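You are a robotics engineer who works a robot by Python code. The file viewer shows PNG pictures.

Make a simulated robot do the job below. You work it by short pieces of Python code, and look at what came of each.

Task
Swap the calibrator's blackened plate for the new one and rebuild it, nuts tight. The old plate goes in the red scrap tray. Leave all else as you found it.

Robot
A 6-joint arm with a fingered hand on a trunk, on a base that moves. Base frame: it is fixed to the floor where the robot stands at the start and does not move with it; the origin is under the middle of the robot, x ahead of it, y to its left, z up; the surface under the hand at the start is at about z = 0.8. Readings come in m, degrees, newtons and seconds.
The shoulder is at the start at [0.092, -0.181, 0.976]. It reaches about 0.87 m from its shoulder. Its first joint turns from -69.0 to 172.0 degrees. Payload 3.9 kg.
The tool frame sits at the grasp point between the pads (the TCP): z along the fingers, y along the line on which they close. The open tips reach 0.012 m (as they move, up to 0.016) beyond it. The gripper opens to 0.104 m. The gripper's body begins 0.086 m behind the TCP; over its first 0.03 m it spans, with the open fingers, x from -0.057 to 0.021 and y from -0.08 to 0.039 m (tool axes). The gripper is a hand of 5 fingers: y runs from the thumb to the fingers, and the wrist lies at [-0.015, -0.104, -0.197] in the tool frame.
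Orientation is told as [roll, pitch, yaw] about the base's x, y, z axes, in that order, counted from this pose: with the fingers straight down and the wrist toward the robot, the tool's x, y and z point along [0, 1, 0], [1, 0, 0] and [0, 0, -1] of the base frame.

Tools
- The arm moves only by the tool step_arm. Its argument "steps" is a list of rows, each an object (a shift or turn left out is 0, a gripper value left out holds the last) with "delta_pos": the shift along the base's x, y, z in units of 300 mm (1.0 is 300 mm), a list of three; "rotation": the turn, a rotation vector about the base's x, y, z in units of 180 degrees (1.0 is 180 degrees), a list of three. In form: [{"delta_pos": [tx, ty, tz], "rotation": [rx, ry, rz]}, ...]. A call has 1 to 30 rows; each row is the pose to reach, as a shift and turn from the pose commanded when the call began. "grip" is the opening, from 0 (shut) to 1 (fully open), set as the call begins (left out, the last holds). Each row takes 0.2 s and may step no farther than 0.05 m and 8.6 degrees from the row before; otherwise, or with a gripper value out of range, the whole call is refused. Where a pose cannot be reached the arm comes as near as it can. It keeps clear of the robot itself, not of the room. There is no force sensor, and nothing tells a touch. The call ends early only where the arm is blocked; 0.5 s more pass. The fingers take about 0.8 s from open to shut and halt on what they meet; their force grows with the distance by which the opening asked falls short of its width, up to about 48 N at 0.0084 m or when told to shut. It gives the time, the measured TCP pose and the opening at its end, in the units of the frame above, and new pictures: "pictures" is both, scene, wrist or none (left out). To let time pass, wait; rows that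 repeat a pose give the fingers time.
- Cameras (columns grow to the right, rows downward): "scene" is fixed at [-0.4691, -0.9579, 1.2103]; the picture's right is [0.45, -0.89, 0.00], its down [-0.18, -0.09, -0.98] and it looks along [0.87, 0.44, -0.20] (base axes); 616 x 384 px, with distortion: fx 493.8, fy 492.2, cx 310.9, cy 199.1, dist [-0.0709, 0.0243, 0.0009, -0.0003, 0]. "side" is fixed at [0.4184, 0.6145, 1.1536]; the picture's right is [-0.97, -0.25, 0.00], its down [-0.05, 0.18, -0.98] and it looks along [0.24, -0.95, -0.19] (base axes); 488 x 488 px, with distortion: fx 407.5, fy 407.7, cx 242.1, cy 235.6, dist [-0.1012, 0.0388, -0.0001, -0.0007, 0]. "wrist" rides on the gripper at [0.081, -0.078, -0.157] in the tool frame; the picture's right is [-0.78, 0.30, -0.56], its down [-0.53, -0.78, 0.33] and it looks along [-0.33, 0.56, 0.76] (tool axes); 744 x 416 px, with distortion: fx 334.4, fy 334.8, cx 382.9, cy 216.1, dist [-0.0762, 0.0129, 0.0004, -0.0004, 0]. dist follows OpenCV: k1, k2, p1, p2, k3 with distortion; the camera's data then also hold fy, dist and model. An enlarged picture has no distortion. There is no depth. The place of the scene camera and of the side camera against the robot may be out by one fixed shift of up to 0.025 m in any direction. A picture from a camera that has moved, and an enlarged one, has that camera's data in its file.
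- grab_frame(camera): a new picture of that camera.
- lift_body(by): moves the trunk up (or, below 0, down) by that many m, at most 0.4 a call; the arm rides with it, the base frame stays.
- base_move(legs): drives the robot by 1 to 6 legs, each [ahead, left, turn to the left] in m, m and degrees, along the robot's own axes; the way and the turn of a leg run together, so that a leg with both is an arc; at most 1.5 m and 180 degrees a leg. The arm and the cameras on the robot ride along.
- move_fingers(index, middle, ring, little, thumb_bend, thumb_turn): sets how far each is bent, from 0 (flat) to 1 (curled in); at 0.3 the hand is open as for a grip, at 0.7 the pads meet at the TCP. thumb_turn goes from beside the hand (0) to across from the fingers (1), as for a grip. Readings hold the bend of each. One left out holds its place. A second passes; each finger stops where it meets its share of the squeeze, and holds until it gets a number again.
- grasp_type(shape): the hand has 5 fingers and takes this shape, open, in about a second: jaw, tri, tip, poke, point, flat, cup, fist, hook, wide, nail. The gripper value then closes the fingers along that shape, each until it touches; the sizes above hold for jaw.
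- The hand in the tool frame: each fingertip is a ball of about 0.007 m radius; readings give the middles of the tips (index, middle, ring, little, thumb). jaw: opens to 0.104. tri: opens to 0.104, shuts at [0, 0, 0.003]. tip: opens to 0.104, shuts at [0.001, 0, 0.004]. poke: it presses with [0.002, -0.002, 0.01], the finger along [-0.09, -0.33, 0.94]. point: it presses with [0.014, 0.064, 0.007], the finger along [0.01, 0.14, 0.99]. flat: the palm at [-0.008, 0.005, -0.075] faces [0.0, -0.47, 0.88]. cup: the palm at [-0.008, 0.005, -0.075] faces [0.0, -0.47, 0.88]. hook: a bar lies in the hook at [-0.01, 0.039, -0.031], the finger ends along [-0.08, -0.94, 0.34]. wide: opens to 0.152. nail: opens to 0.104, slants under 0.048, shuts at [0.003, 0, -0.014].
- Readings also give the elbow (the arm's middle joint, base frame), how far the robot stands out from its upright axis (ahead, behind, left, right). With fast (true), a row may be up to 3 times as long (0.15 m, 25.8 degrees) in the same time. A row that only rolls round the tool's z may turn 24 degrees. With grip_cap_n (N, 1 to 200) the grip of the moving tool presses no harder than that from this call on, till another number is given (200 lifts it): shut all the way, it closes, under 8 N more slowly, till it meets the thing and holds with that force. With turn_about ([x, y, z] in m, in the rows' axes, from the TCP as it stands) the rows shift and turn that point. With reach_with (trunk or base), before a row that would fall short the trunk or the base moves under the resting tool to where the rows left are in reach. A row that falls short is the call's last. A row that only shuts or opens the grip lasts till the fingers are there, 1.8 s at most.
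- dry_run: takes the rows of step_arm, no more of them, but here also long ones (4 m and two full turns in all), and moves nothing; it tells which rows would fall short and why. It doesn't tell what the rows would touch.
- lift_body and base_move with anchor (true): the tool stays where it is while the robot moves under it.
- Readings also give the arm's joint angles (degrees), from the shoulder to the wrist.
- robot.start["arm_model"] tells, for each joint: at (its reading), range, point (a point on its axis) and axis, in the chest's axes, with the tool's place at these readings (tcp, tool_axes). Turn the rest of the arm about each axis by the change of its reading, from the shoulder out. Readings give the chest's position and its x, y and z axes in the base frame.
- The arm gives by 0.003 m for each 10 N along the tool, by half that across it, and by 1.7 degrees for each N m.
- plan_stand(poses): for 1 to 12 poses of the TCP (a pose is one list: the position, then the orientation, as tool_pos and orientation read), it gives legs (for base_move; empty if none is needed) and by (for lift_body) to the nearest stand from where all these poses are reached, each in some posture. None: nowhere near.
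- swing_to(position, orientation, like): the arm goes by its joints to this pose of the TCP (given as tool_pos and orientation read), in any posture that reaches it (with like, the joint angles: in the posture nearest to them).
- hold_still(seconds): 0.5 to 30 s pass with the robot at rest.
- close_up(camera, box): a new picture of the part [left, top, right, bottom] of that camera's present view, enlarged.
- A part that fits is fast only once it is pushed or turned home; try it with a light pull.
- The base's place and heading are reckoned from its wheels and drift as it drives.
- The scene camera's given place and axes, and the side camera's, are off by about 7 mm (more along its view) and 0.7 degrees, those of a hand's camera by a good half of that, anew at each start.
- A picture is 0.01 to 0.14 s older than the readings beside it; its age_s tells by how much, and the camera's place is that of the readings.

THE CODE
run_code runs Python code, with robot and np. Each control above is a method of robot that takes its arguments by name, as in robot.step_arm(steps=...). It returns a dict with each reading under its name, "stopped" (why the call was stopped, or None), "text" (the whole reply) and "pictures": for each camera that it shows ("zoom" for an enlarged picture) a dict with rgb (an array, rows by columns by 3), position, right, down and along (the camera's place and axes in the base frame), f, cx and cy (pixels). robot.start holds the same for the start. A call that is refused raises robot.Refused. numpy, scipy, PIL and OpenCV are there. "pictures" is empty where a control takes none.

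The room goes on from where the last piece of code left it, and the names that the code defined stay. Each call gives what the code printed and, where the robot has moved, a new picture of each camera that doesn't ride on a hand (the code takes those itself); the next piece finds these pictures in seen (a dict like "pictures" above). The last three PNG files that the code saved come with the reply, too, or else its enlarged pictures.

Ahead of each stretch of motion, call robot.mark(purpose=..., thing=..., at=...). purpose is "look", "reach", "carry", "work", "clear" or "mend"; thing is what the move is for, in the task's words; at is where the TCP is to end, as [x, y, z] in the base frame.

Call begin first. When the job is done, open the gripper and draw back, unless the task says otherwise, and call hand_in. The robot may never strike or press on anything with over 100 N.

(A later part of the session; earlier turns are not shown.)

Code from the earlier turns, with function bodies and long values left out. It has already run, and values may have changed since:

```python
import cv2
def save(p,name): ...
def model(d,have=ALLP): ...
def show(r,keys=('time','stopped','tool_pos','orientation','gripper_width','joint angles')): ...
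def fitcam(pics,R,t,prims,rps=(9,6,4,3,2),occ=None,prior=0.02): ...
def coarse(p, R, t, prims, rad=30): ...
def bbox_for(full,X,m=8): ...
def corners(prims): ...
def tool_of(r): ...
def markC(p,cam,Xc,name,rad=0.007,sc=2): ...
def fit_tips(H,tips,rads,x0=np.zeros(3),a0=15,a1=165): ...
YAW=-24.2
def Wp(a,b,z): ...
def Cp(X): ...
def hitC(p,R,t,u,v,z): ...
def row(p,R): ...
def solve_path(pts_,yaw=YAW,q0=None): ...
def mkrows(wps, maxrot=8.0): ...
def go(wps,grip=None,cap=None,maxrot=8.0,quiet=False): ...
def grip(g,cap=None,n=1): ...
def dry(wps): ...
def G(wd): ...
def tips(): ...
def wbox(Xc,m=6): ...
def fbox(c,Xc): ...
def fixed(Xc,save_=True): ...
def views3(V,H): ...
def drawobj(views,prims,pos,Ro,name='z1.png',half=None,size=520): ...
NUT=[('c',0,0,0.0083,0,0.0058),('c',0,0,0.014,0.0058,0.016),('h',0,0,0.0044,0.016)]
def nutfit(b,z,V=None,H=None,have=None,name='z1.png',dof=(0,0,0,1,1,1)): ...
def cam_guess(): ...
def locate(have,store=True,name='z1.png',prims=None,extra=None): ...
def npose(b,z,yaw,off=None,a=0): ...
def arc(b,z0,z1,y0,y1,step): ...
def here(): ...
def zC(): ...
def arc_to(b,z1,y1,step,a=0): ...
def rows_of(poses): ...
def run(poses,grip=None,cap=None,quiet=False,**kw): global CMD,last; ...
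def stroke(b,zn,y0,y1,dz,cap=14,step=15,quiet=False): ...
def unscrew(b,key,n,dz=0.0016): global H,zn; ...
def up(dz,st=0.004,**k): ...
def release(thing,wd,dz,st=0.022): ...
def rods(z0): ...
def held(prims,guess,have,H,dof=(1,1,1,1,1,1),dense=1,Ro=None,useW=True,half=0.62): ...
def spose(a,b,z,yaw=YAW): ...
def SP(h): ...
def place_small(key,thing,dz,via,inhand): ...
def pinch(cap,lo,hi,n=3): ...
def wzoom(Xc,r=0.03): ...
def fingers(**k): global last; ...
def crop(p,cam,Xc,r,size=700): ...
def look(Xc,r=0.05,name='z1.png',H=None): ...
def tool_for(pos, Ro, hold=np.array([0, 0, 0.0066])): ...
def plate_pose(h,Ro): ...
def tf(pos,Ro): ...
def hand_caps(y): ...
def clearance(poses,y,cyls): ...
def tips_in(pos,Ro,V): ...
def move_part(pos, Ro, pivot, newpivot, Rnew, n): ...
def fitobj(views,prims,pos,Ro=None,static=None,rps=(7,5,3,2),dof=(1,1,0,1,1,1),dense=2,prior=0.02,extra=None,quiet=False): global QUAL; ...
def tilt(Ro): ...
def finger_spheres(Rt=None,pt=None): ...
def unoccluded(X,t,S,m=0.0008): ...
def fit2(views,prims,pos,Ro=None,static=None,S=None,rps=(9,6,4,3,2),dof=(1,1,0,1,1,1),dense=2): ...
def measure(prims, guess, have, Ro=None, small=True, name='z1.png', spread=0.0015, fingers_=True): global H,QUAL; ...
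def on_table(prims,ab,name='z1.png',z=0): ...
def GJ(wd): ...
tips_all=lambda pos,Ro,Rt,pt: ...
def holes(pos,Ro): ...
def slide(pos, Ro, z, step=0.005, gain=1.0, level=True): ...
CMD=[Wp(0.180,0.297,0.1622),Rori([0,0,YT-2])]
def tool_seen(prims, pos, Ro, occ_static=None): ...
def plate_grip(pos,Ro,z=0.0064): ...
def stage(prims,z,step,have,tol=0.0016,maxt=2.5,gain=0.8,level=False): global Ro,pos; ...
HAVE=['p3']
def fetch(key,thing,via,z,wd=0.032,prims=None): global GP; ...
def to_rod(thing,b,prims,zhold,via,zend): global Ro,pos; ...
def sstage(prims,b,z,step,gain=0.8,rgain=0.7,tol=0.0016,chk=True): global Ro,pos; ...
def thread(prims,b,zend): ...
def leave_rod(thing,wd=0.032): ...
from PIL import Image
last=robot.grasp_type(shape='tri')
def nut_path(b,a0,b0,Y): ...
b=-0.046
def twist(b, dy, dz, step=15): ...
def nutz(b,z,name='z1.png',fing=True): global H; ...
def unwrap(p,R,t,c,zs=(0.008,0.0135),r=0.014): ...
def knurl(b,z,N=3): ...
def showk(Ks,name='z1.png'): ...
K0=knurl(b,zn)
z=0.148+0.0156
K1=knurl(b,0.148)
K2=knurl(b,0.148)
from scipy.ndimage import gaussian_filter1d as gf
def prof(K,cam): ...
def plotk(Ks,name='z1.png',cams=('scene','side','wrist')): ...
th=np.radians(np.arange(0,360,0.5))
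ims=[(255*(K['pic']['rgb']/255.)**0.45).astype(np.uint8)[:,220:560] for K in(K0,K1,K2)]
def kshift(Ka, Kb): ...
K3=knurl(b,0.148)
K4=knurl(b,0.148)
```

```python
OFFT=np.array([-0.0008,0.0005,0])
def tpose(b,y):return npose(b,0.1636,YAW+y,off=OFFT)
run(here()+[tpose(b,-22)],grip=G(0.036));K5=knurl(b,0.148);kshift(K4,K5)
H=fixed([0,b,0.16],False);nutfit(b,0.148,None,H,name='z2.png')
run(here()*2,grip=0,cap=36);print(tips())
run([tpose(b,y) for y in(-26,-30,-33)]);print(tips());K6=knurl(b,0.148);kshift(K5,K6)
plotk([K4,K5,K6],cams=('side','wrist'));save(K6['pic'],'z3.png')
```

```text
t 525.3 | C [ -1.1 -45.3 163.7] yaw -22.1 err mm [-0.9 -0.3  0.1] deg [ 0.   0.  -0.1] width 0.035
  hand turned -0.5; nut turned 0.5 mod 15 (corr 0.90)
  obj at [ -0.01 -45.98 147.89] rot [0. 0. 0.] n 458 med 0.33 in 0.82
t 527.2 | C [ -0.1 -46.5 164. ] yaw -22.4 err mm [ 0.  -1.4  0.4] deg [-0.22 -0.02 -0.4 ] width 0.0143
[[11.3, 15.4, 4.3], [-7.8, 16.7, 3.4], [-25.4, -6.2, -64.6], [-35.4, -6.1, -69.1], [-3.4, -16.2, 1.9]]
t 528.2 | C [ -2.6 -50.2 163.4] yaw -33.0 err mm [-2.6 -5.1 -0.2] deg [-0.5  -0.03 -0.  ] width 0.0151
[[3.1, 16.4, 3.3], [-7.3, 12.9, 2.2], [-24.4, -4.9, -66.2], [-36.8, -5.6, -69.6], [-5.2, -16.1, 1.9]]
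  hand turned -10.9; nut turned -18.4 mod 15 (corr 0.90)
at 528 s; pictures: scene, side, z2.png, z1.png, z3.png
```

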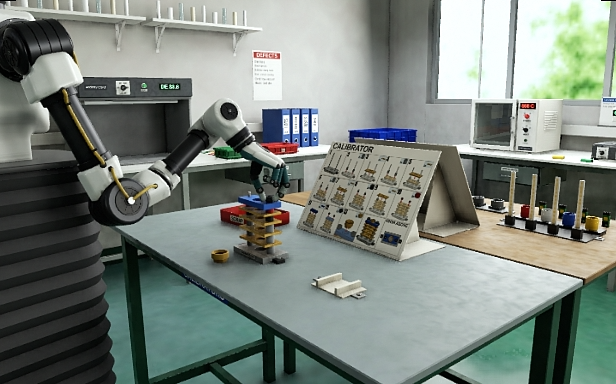

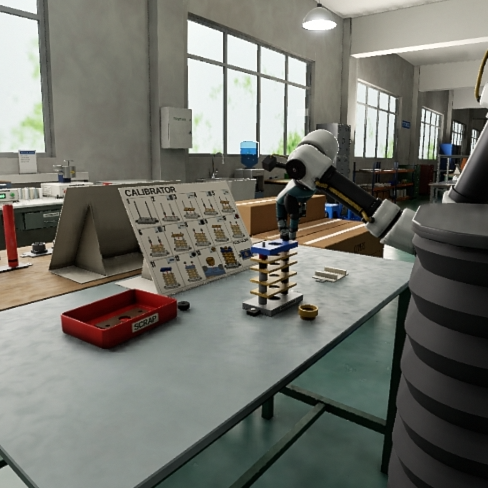

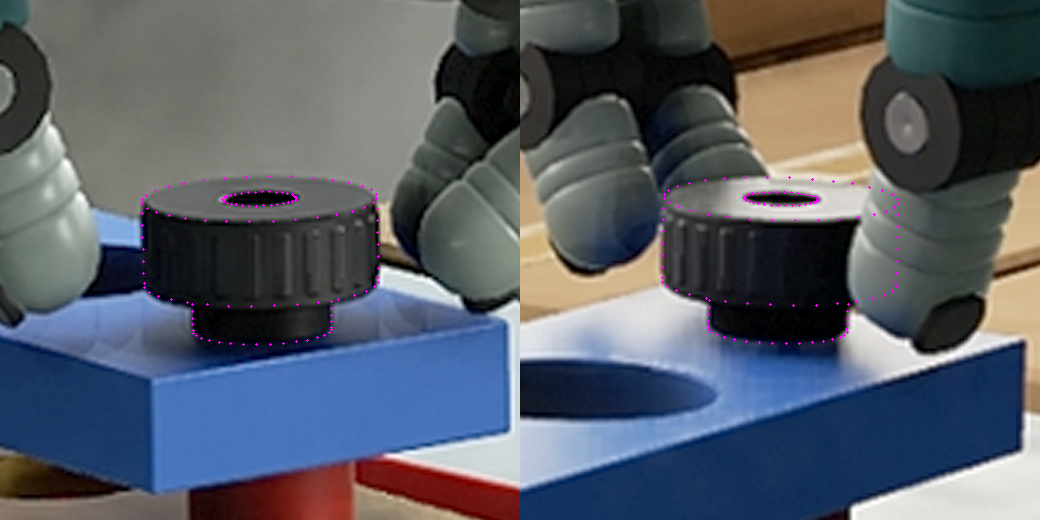

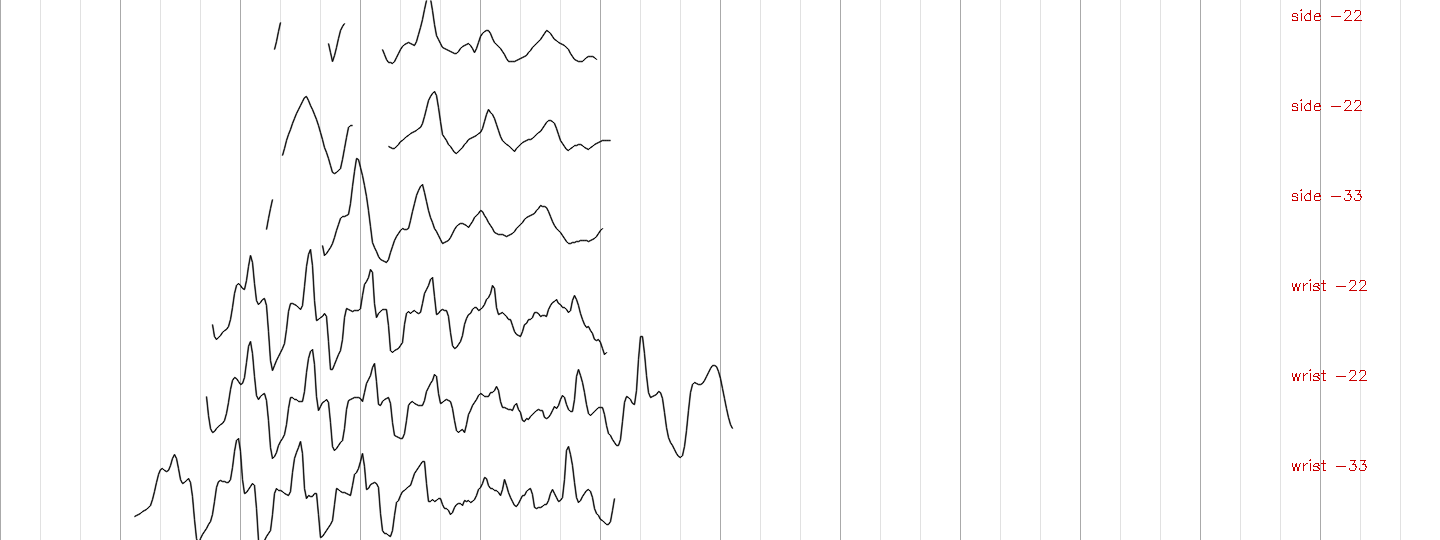

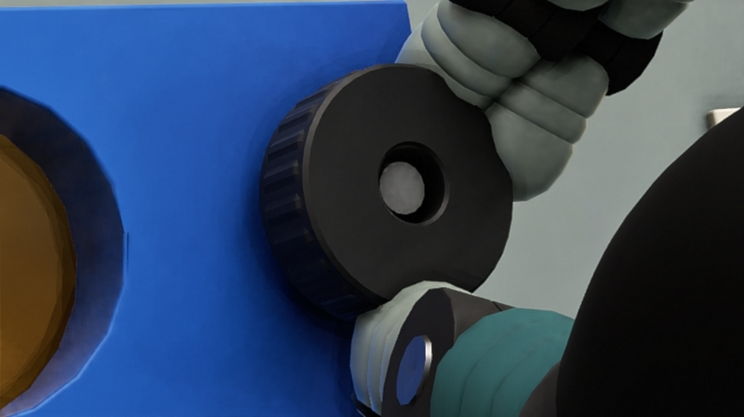

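```python
OFFT=np.array([0.0,0.0005,0])
run(here()+[tpose(b,-33)],grip=G(0.034));K7=knurl(b,0.148);kshift(K6,K7)
zs=[]
for i in range(3):
    H=fixed([0,b,0.16],False);zs.append(nutfit(b,0.148,None,H,name='z2.png')[0][2])
run(here()*2,grip=0,cap=22);print(tips());K8=knurl(b,0.148);kshift(K7,K8)
run([tpose(b,y) for y in(-36.5,-40)]);print(tips());K9=knurl(b,0.148);kshift(K8,K9)
plotk([K6,K7,K8,K9],cams=('side','wrist'));save(K9['pic'],'z3.png')
```

```text
t 529.8 | C [ -0.4 -46.7 163.7] yaw -33.0 err mm [-0.  -1.   0.1] deg [ 0.05  0.08 -0.  ] width 0.0331
  hand turned 0.0; nut turned 1.0 mod 15 (corr 0.93)
  obj at [ -0.   -45.97 147.98] rot [0. 0. 0.] n 453 med 0.33 in 0.79
  obj at [  0.   -45.97 147.98] rot [0. 0. 0.] n 455 med 0.34 in 0.78
  obj at [ -0.01 -45.98 147.98] rot [0. 0. 0.] n 450 med 0.34 in 0.79
t 531.3 | C [ -0.4 -46.5 163.6] yaw -33.1 err mm [-0.  -0.8 -0. ] deg [ 0.14  0.03 -0.1 ] width 0.0171
[[8.7, 17.3, 3.7], [-8.8, 16.6, 3.8], [-24.6, -6.6, -62.6], [-36.5, -8.3, -67.3], [-0.7, -17.7, 2.7]]
  hand turned -0.1; nut turned -0.6 mod 15 (corr 0.81)
t 532.3 | C [ -0.2 -46.  163.6] yaw -39.9 err mm [ 0.1 -0.3 -0. ] deg [ 0.15 -0.13  0.1 ] width 0.0161
[[10.2, 15.5, 3.7], [-8.8, 16.6, 3.8], [-25.2, -4.9, -67.0], [-37.6, -4.5, -70.9], [-1.8, -16.2, 3.3]]
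  hand turned -6.8; nut turned -0.3 mod 15 (corr 0.92)
at 532 s; pictures: scene, side, z2.png, z1.png, z3.png
```

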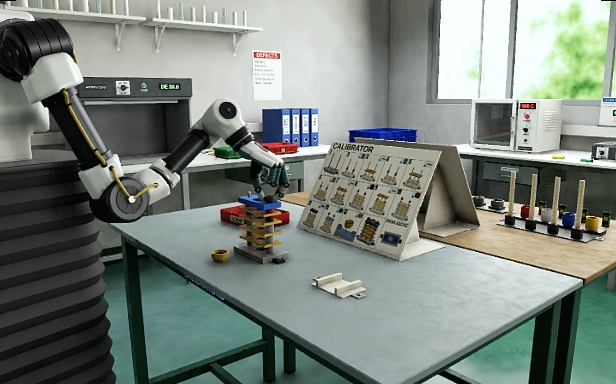

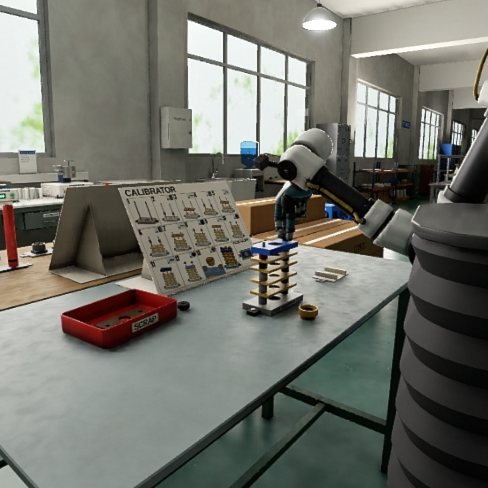

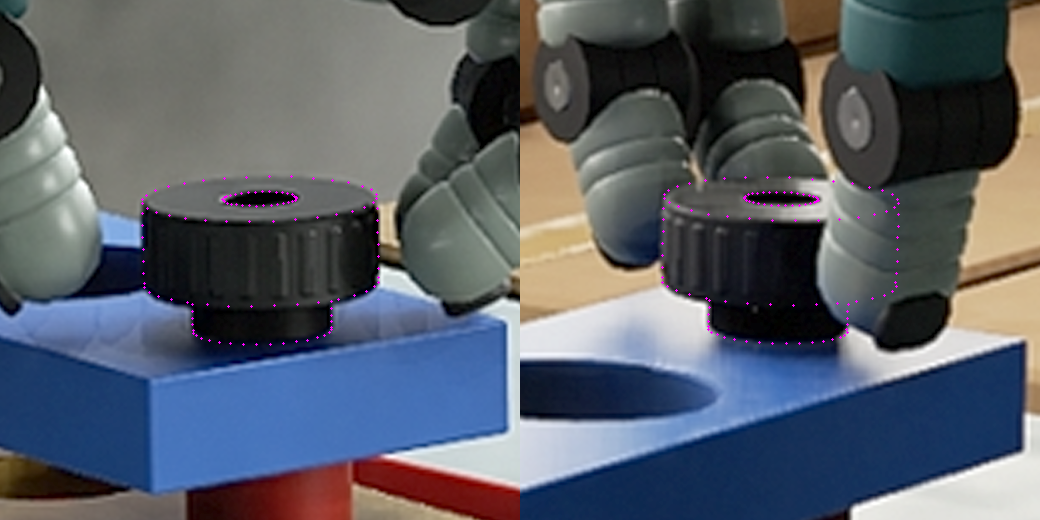

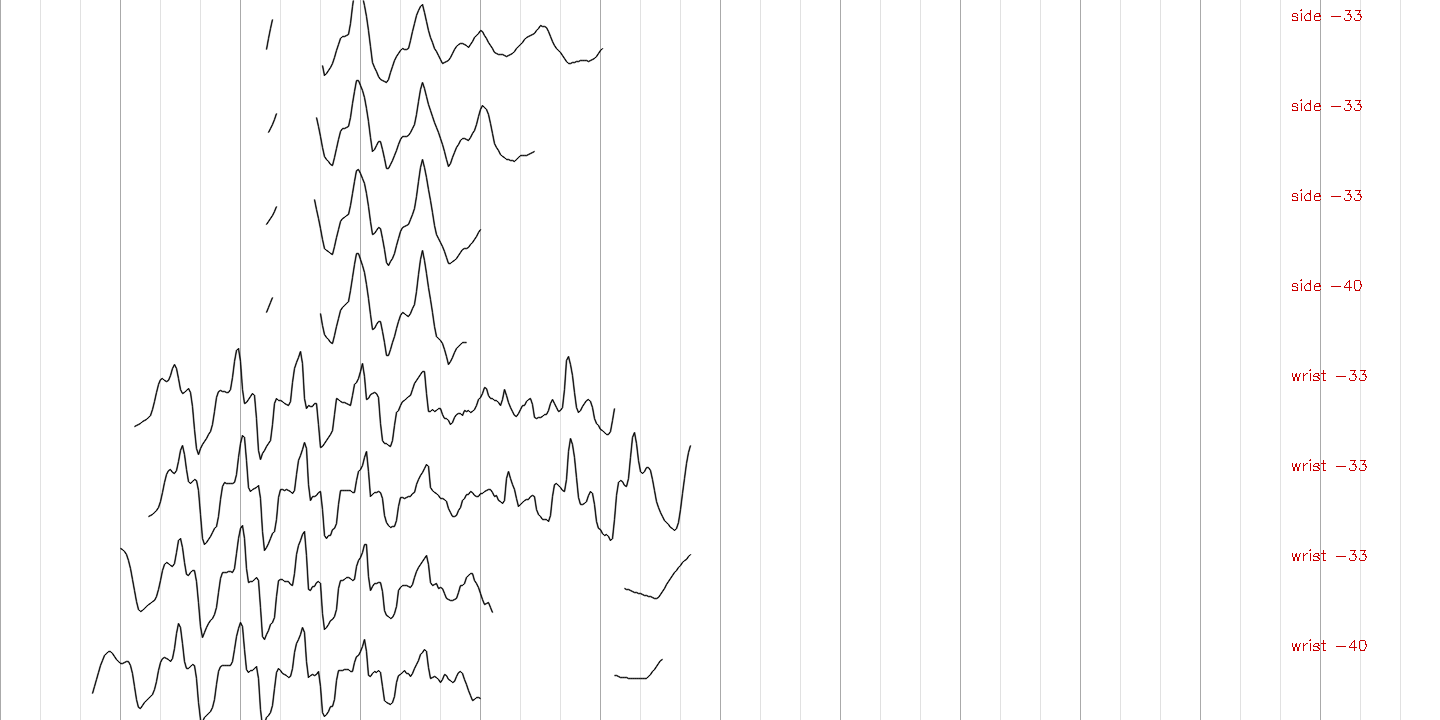

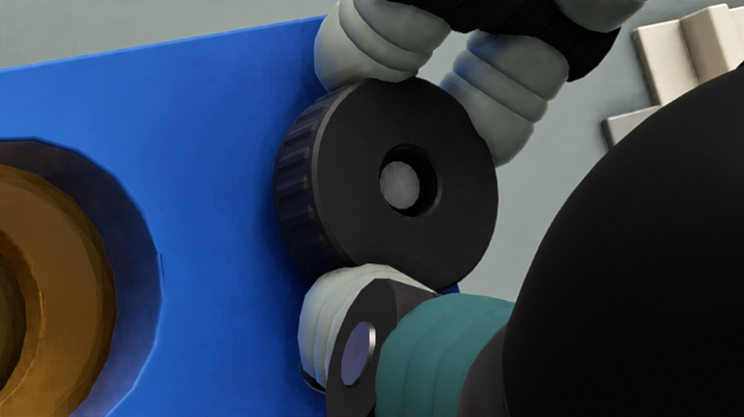

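```python
run([tpose(b,y) for y in(-45,-50,-55,-59,-62.5)],grip=0,cap=28);print(tips());K10=knurl(b,0.148);kshift(K9,K10)
plotk([K9,K10],cams=('scene','side','wrist'));save(K10['pic'],'z3.png')
```

```text
t 533.7 | C [  0.1 -45.2 163. ] yaw -62.2 err mm [ 0.3  0.4 -0.6] deg [0.09 0.05 0.3 ] width 0.0145
[[11.7, 14.5, 4.1], [-10.3, 15.5, 3.1], [-25.2, -4.9, -67.0], [-37.6, -4.5, -70.9], [-1.8, -16.2, 3.3]]
  hand turned -22.3; nut turned -19.8 mod 15 (corr 0.89)
at 534 s; pictures: scene, side, z1.png, z3.png
```

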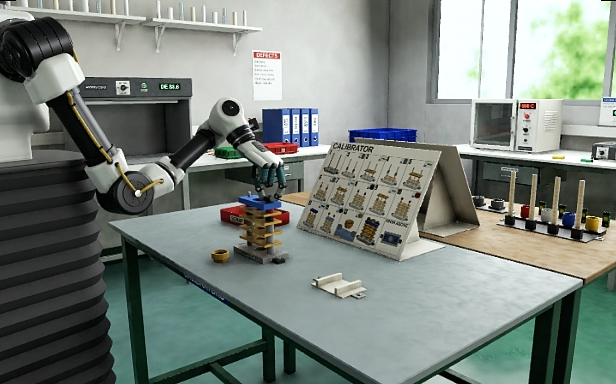

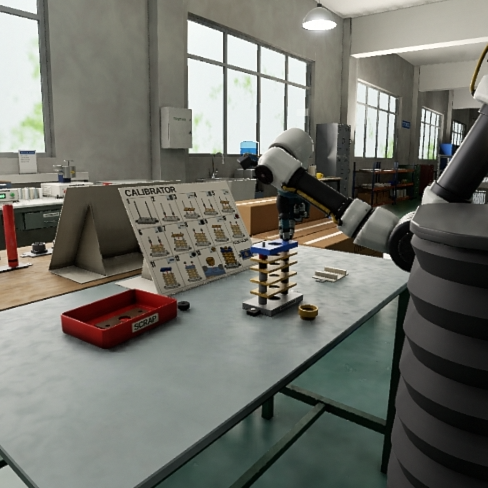

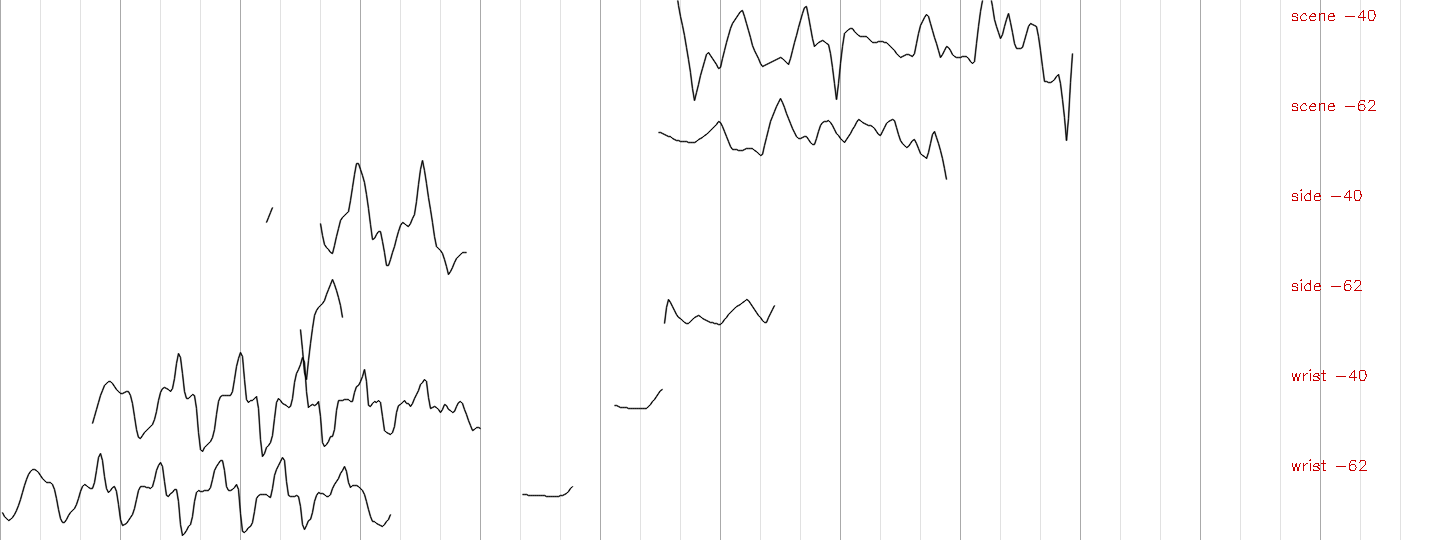

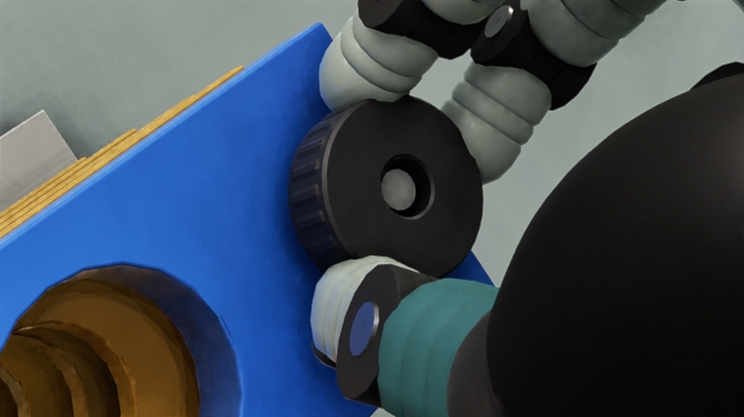

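```python
Kp=K10;KK=[K10]
for y in(-72,-81.5):
    run([tpose(b,y+5),tpose(b,y)]);print(tips());K=knurl(b,0.148);kshift(Kp,K);Kp=K;KK.append(K)
plotk(KK,cams=('scene','wrist'));save(K['pic'],'z3.png');zn=nutz(b,0.148,name='z2.png')
```

```text
t 534.4 | C [ -1.1 -44.9 164. ] yaw -71.9 err mm [-1.   0.6  0.4] deg [-0.16 -0.16  0.1 ] width 0.0143
[[10.9, 16.2, 4.1], [-10.8, 14.2, 3.0], [-25.2, -4.9, -67.0], [-37.6, -4.5, -70.9], [-1.8, -16.2, 3.3]]
  hand turned -9.7; nut turned -7.2 mod 15 (corr 0.94)
t 535.1 | C [ -1.  -44.8 164. ] yaw -81.1 err mm [-0.9  0.7  0.4] deg [ 0.21 -0.07  0.4 ] width 0.0143
[[10.9, 16.2, 4.1], [-10.8, 14.2, 3.0], [-25.2, -4.9, -67.0], [-37.6, -4.5, -70.9], [-0.7, -16.9, 3.4]]
  hand turned -9.2; nut turned -9.7 mod 15 (corr 0.88)
  nut [ -0.12 -45.86 147.88] fit 0.70
at 535 s; pictures: scene, side, z1.png, z3.png, z2.png
```

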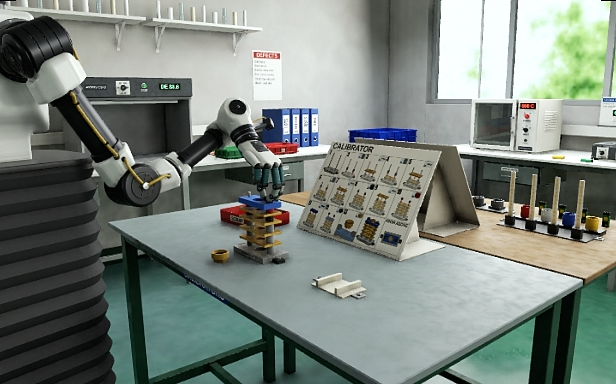

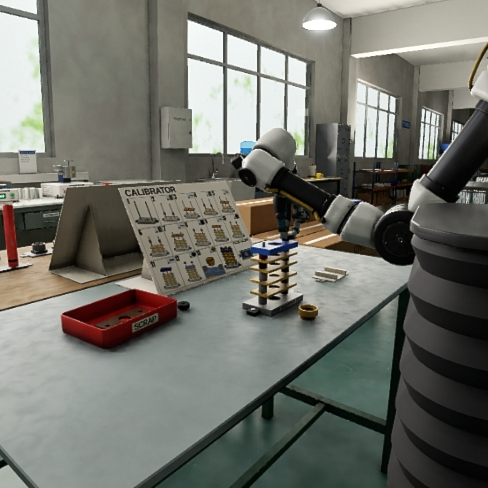

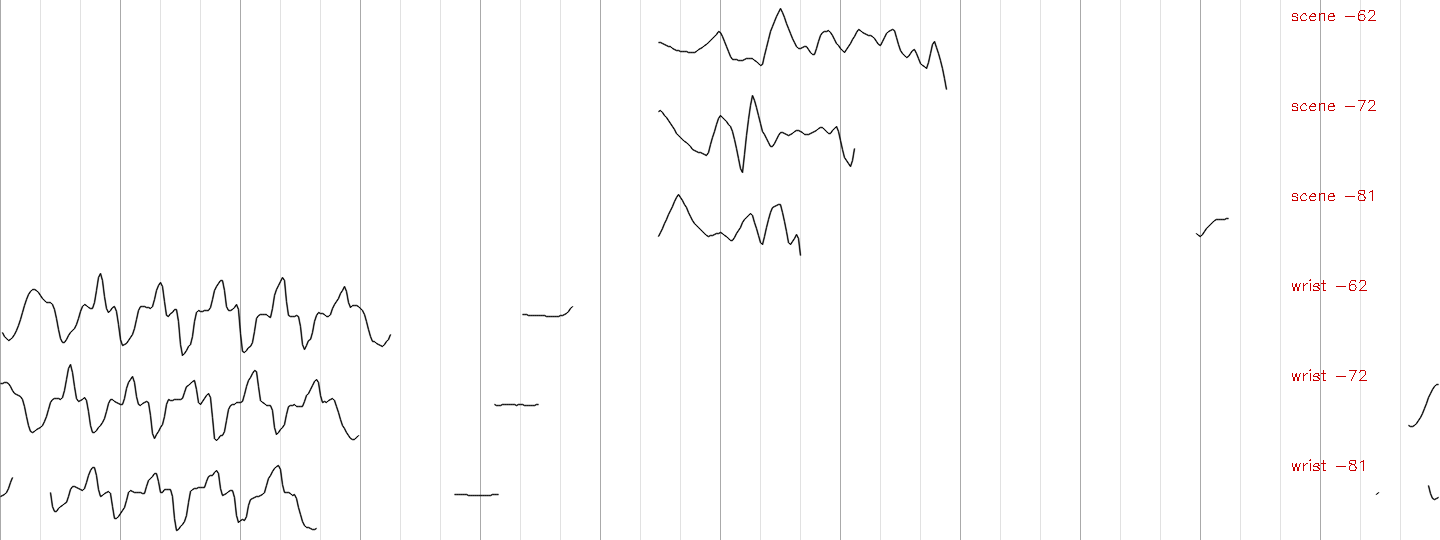

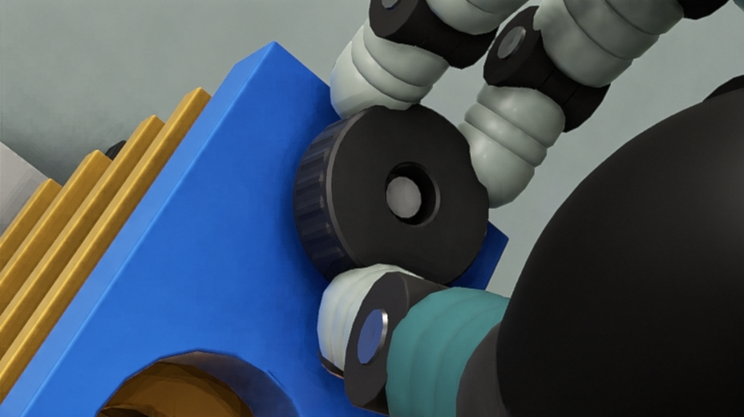

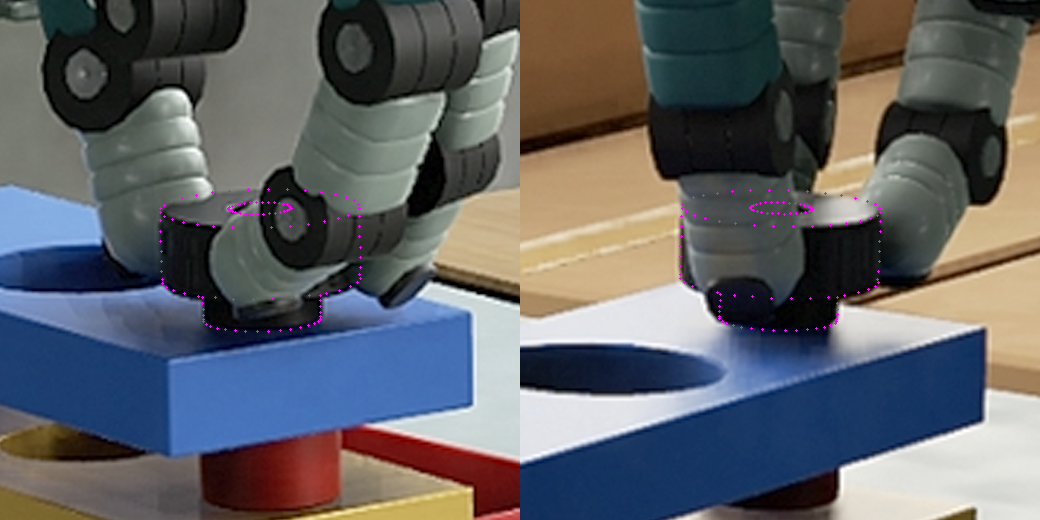

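```python
def kturn(Ka,Kb):
    d=kshift(Ka,Kb);return -((-d+2.5)%15-2.5)
def tighten(b,y0,y1,cap=28,st=11):
    global KK
    y=y0;Kp=knurl(b,0.148,N=1);KK=[Kp];still=0;tot=0
    while y-st>=y1 and still<2:
        run([tpose(b,y-st/2),tpose(b,y-st)]);y-=st;K=knurl(b,0.148,N=1);d=kturn(Kp,K);Kp=K;KK.append(K);tot+=d
        T=tips();print('    step %.1f total %.1f'%(d,tot),T[0],T[1],T[4])
        still=still+1 if abs(d)<2.5 else 0
        if np.linalg.norm((tool_of(last)[1]-CMD[0])[:2])>0.004:print('skid');break
    plotk(KK[-8:],cams=('wrist',));save(K['pic'],'z3.png');return nutz(b,0.148,name='z2.png')
run(here()+[tpose(b,y) for y in(-60,-38,-16,6)],grip=G(0.036),quiet=True)
run(here()*2,grip=0,cap=28);print(tips())
zn=tighten(b,6,-82)
```

```text
t 539.7 | C [  0.3 -48.3 162.6] yaw 6.1 err mm [ 0.8 -2.3 -1. ] deg [0.09 0.11 0.1 ] width 0.017
[[10.4, 16.7, 4.3], [-9.5, 14.3, 2.5], [-25.5, -6.6, -63.5], [-35.6, -7.5, -67.8], [0.0, -18.2, 2.7]]
t 541.2 | C [ -0.3 -48.3 163.2] yaw -4.8 err mm [ 0.2 -2.3 -0.4] deg [-0.21 -0.08  0.2 ] width 0.0155
  hand turned -10.9; nut turned -17.4 mod 15 (corr 0.91)
    step -2.4 total -2.4 [6.6, 16.3, 3.8] [-9.5, 14.3, 2.5] [-3.3, -17.2, 2.4]
t 542.0 | C [ -0.5 -48.9 163.1] yaw -16.1 err mm [-0.1 -3.1 -0.5] deg [-0.1   0.03 -0.1 ] width 0.0155
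  hand turned -11.3; nut turned -10.3 mod 15 (corr 0.96)
    step -10.3 total -12.7 [6.6, 16.3, 3.8] [-9.5, 14.3, 2.5] [-3.3, -17.2, 2.4]
t 542.8 | C [ -1.1 -48.9 163.2] yaw -26.5 err mm [-0.7 -3.1 -0.4] deg [-0.22  0.    0.5 ] width 0.0156
  hand turned -10.4; nut turned -11.4 mod 15 (corr 0.97)
    step -11.4 total -24.1 [6.6, 16.3, 3.8] [-9.5, 14.3, 2.5] [-2.2, -16.7, 2.0]
t 543.6 | C [ -1.5 -47.5 162.5] yaw -37.5 err mm [-1.1 -1.8 -1.1] deg [-0.16  0.12  0.5 ] width 0.0155
  hand turned -11.0; nut turned -9.0 mod 15 (corr 0.95)
    step -9.0 total -33.1 [6.6, 16.3, 3.8] [-9.5, 14.3, 2.5] [-3.4, -17.8, 1.4]
t 544.6 | C [ -3.7 -47.5 162.5] yaw -48.8 err mm [-3.4 -1.9 -1.1] deg [-0.14  0.01  0.2 ] width 0.0148
  hand turned -11.3; nut turned -9.8 mod 15 (corr 0.96)
    step -9.8 total -42.9 [10.8, 17.3, 4.0] [-9.5, 14.3, 2.5] [-1.9, -16.8, 2.0]
t 545.4 | C [ -5.9 -49.  162.3] yaw -59.9 err mm [-5.6 -3.5 -1.3] deg [-0.3   0.52  0.1 ] width 0.0147
  hand turned -11.1; nut turned -17.1 mod 15 (corr 0.86)
    step -2.1 total -45.0 [6.4, 18.0, 4.1] [-9.1, 10.5, 2.6] [-2.1, -15.4, 1.3]
skid
  nut [ -0.05 -45.9  147.78] fit 0.60
at 545 s; pictures: scene, side, z1.png, z3.png, z2.png
```

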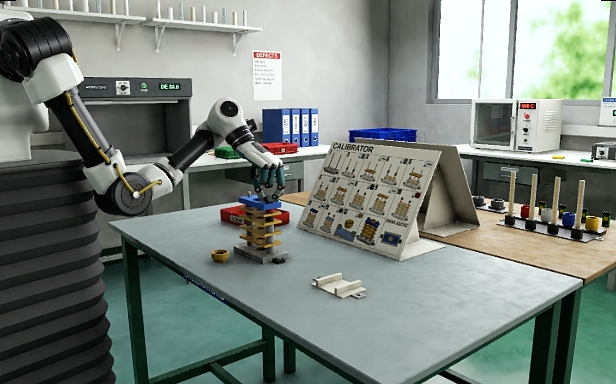

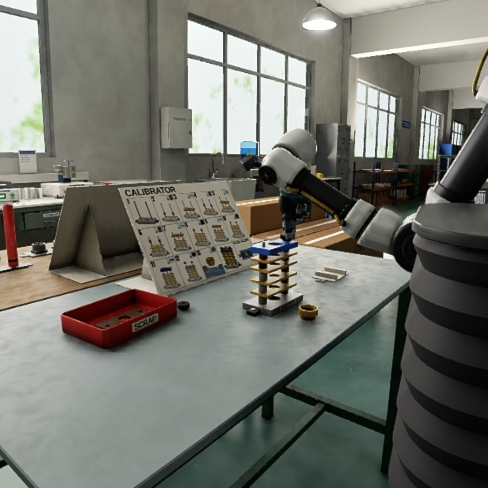

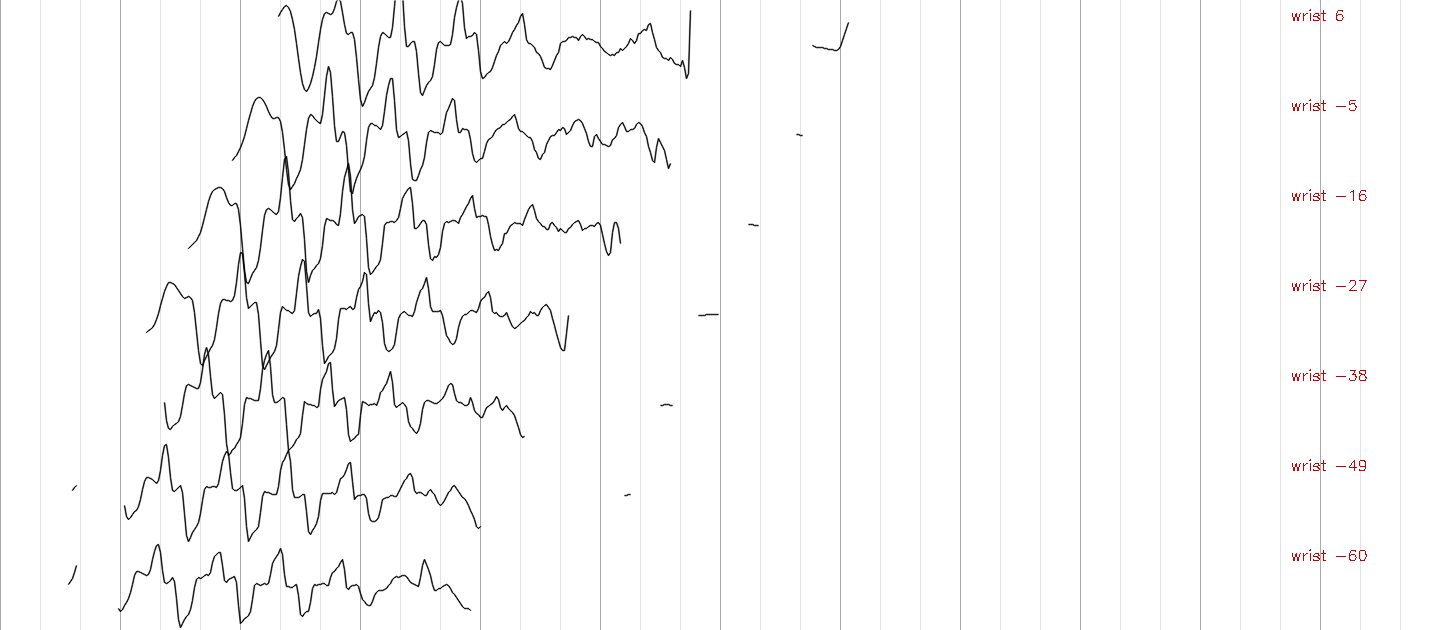

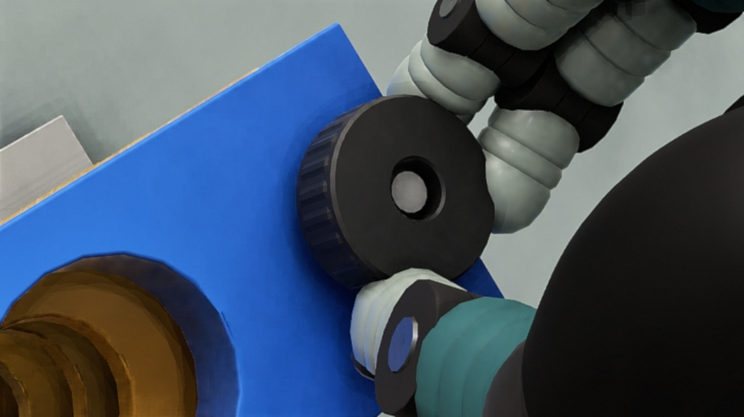

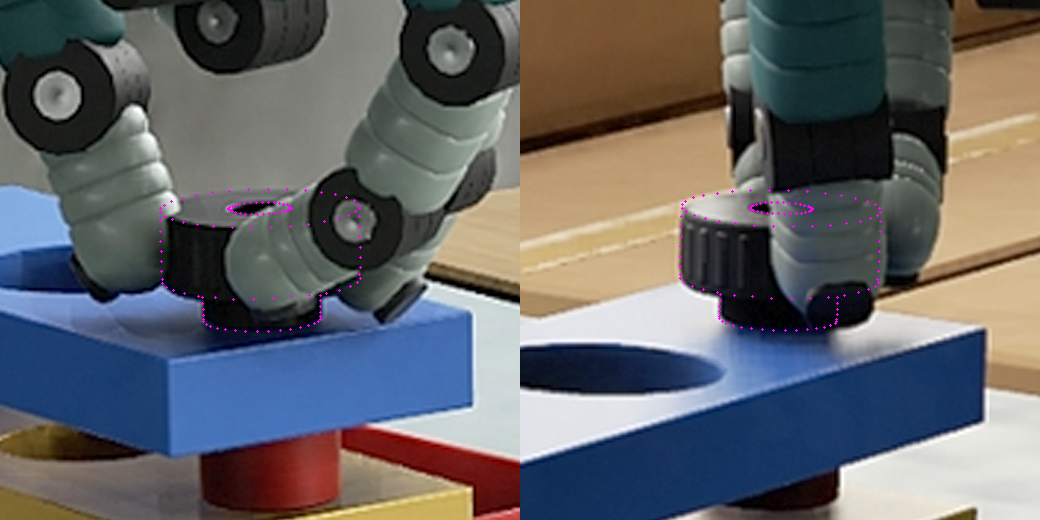

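```python
HAVE.append('nR')
robot.mark(purpose='clear',thing='nut',at=Wp(0.005,-0.04,0.188).tolist())
run(here()+mkrows([(CMD[0]+[0,0,0.007],CMD[1],0.007),(Wp(0.0,-0.046,0.186),YAW-42,0.012)]),grip=G(0.040))
ih,f=fetch('nL','nut',[(Wp(0.06,0.07,0.19),YAW,0.04),(Wp(0.125,0.15,0.13),YAW,0.04)],0.0156,wd=0.040,prims=NUT)
H=fixed([0,-0.046,0.16],False);nutfit(-0.046,0.148,None,H,name='z1.png')
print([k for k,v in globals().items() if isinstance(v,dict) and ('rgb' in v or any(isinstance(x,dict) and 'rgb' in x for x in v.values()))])
```

```text
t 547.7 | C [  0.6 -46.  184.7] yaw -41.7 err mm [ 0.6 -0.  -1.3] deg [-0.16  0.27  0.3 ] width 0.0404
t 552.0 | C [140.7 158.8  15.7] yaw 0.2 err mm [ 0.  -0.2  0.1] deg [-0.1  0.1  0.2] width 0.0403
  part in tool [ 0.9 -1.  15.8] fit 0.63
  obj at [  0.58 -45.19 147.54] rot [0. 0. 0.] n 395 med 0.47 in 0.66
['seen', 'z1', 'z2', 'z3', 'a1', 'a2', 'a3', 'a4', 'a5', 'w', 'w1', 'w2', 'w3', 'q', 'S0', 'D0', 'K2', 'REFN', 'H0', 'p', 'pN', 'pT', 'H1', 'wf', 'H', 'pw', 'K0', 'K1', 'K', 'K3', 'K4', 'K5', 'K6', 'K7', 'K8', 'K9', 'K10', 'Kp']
at 552 s; pictures: scene, side, z2.png, z1.png
```

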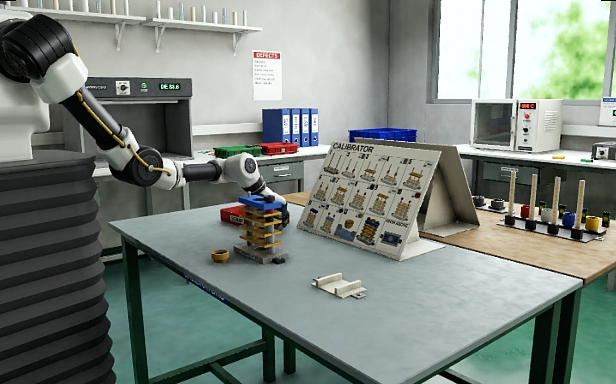

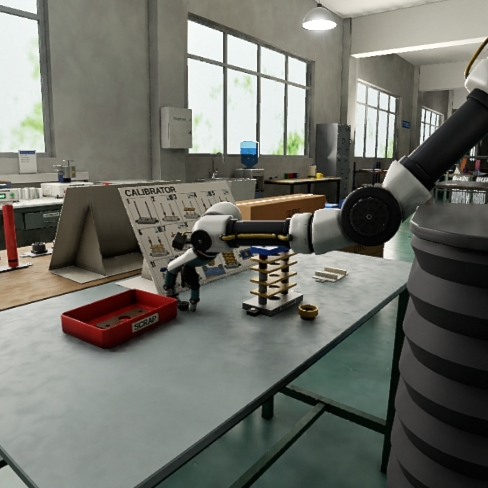

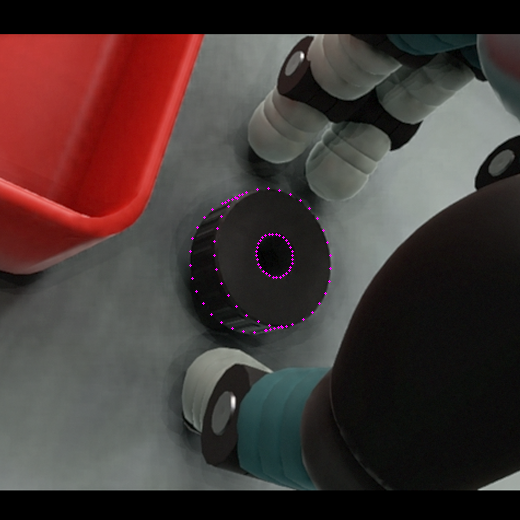

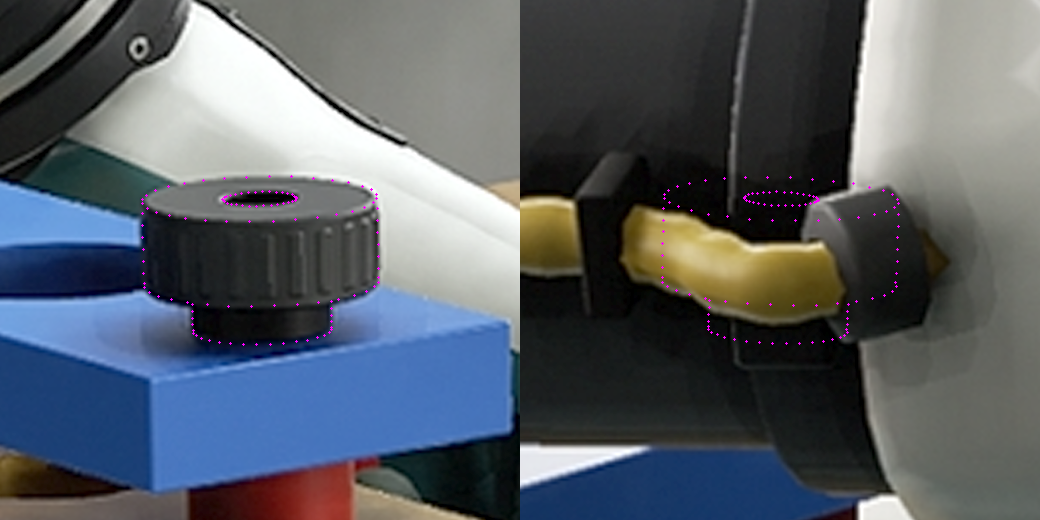

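```python
b=0.046
ps=mkrows(nut_path(b,0.141,0.160,85));tx=robot.dry_run(steps=rows_of(ps))['text'].split('\n')[0];print(len(ps),tx[:300]);assert 'every row' in tx
pinch(14,0.014,0.027)
robot.mark(purpose='carry',thing='nut',at=npose(b,0.153+0.0156,YAW+85)[0].tolist())
go(nut_path(b,0.141,0.160,85));print(tips())
H=fixed([0,-0.046,0.16],False);nutfit(-0.046,0.148,None,H,name='z2.png')
pos,Ro=measure(NUT,[0,b,0.1675],HAVE)
```

```text
20 every row is in reach
t 553.7 | C [140.7 158.8  15.7] yaw 0.1 err mm [ 0.  -0.2  0.1] deg [-0.1  0.1  0.1] width 0.0187
[[9.2, 15.9, 4.7], [-9.3, 14.7, 2.3], [-25.0, -6.5, -61.4], [-35.6, -8.4, -66.2], [0.2, -20.2, 2.9]]
t 558.3 | C [  1.6  44.1 182.4] yaw 84.8 err mm [ 0.7 -1.3 -0.7] deg [ 0.   0.  -0.2] width 0.0166
[[9.8, 15.1, 4.1], [-8.8, 15.2, 4.2], [-25.2, -3.5, -66.4], [-37.1, -4.4, -71.0], [-0.3, -19.6, 2.9]]
  obj at [ -0.   -46.05 147.75] rot [0. 0. 0.] n 479 med 0.30 in 0.84
  part at [  0.18  43.89 168.41] rot [-0.77 -0.96  0.  ] fit 0.72 of 230
at 558 s; pictures: scene, side, z2.png, z1.png
```

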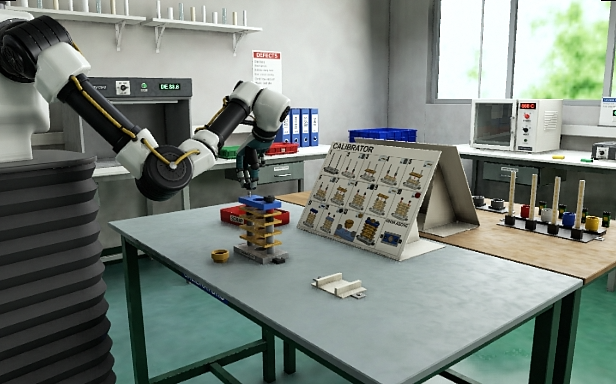

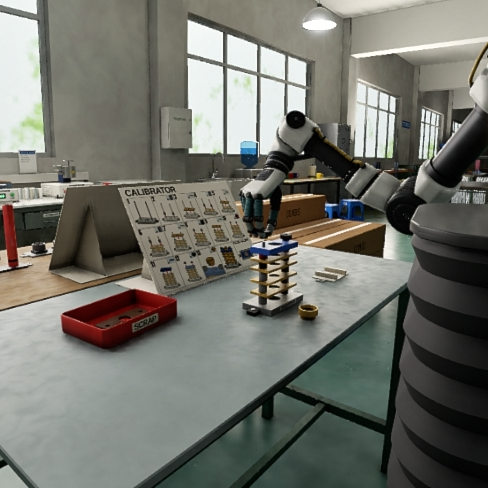

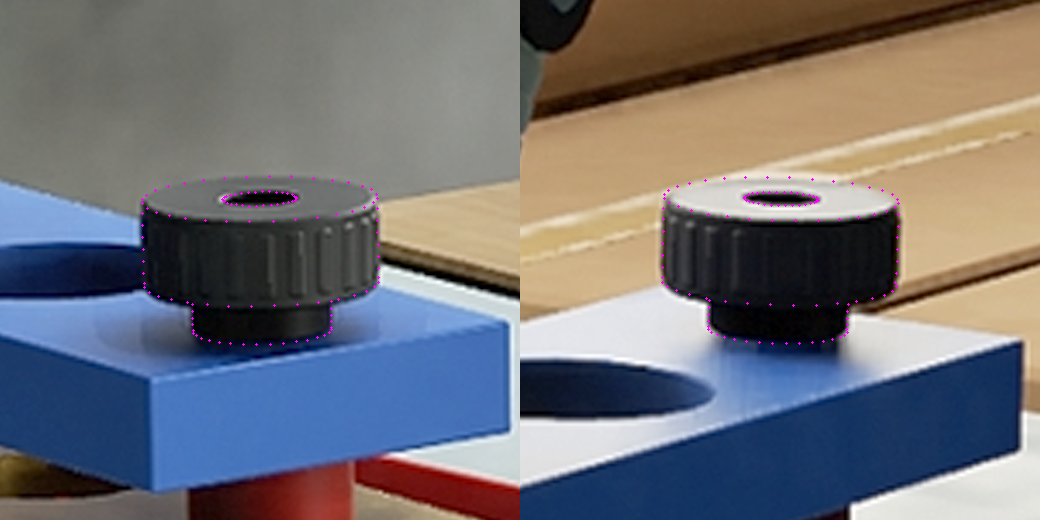

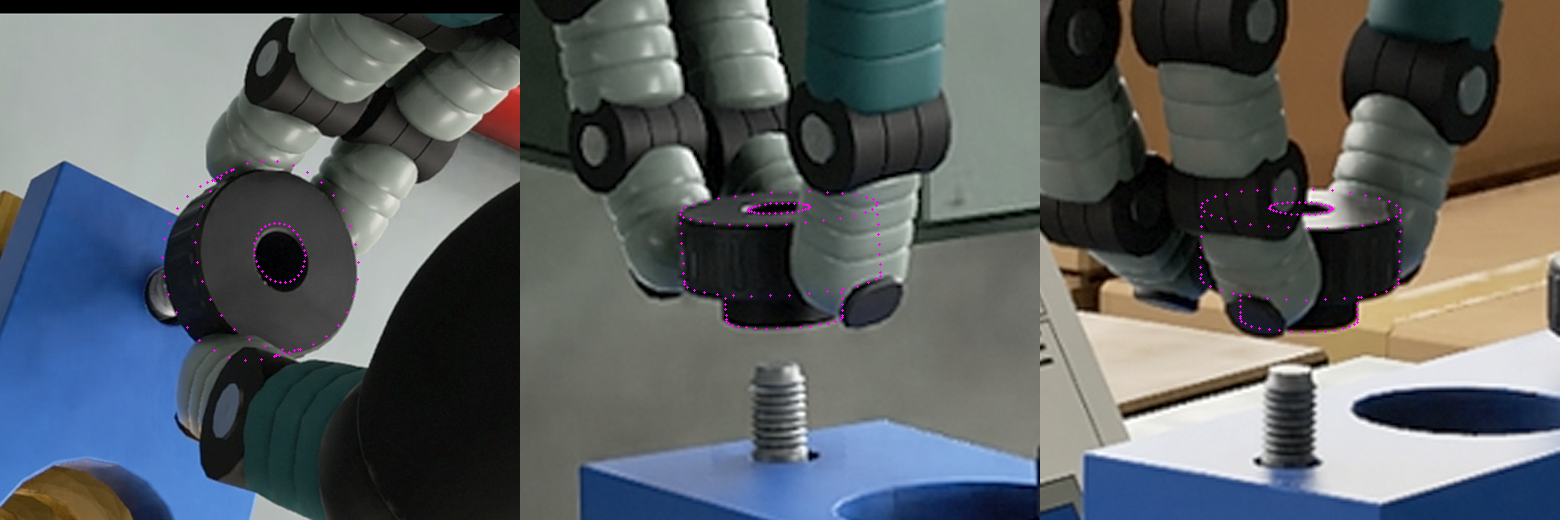

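```python
e=sstage(NUT,b,0.1637,0.002,rgain=0.8);print(e)
if e>1.0:e=sstage(NUT,b,0.1630,0.002);print(e)
assert e<1.1
e=sstage(NUT,b,0.1545,0.0025,gain=0.6,rgain=0);print(e)
```

```text
t 559.2 | C [  0.2  47.4 179.3] yaw 84.8 err mm [-0.6  0.3  0.9] deg [-0.11 -0.09 -0.2 ] width 0.0166
  part at [ -0.26  45.74 163.99] rot [-0.85 -1.08  0.  ] fit 0.76 of 234
0.3655964796033046
t 560.2 | C [  0.9  46.3 169. ] yaw 84.9 err mm [-0.  -0.9  0.1] deg [-0.11 -0.09 -0.1 ] width 0.0174
  part at [  0.53  45.87 154.44] rot [-0.2  -0.25  0.  ] fit 0.76 of 221
0.5481974871262122
at 560 s; pictures: scene, side, z1.png
```

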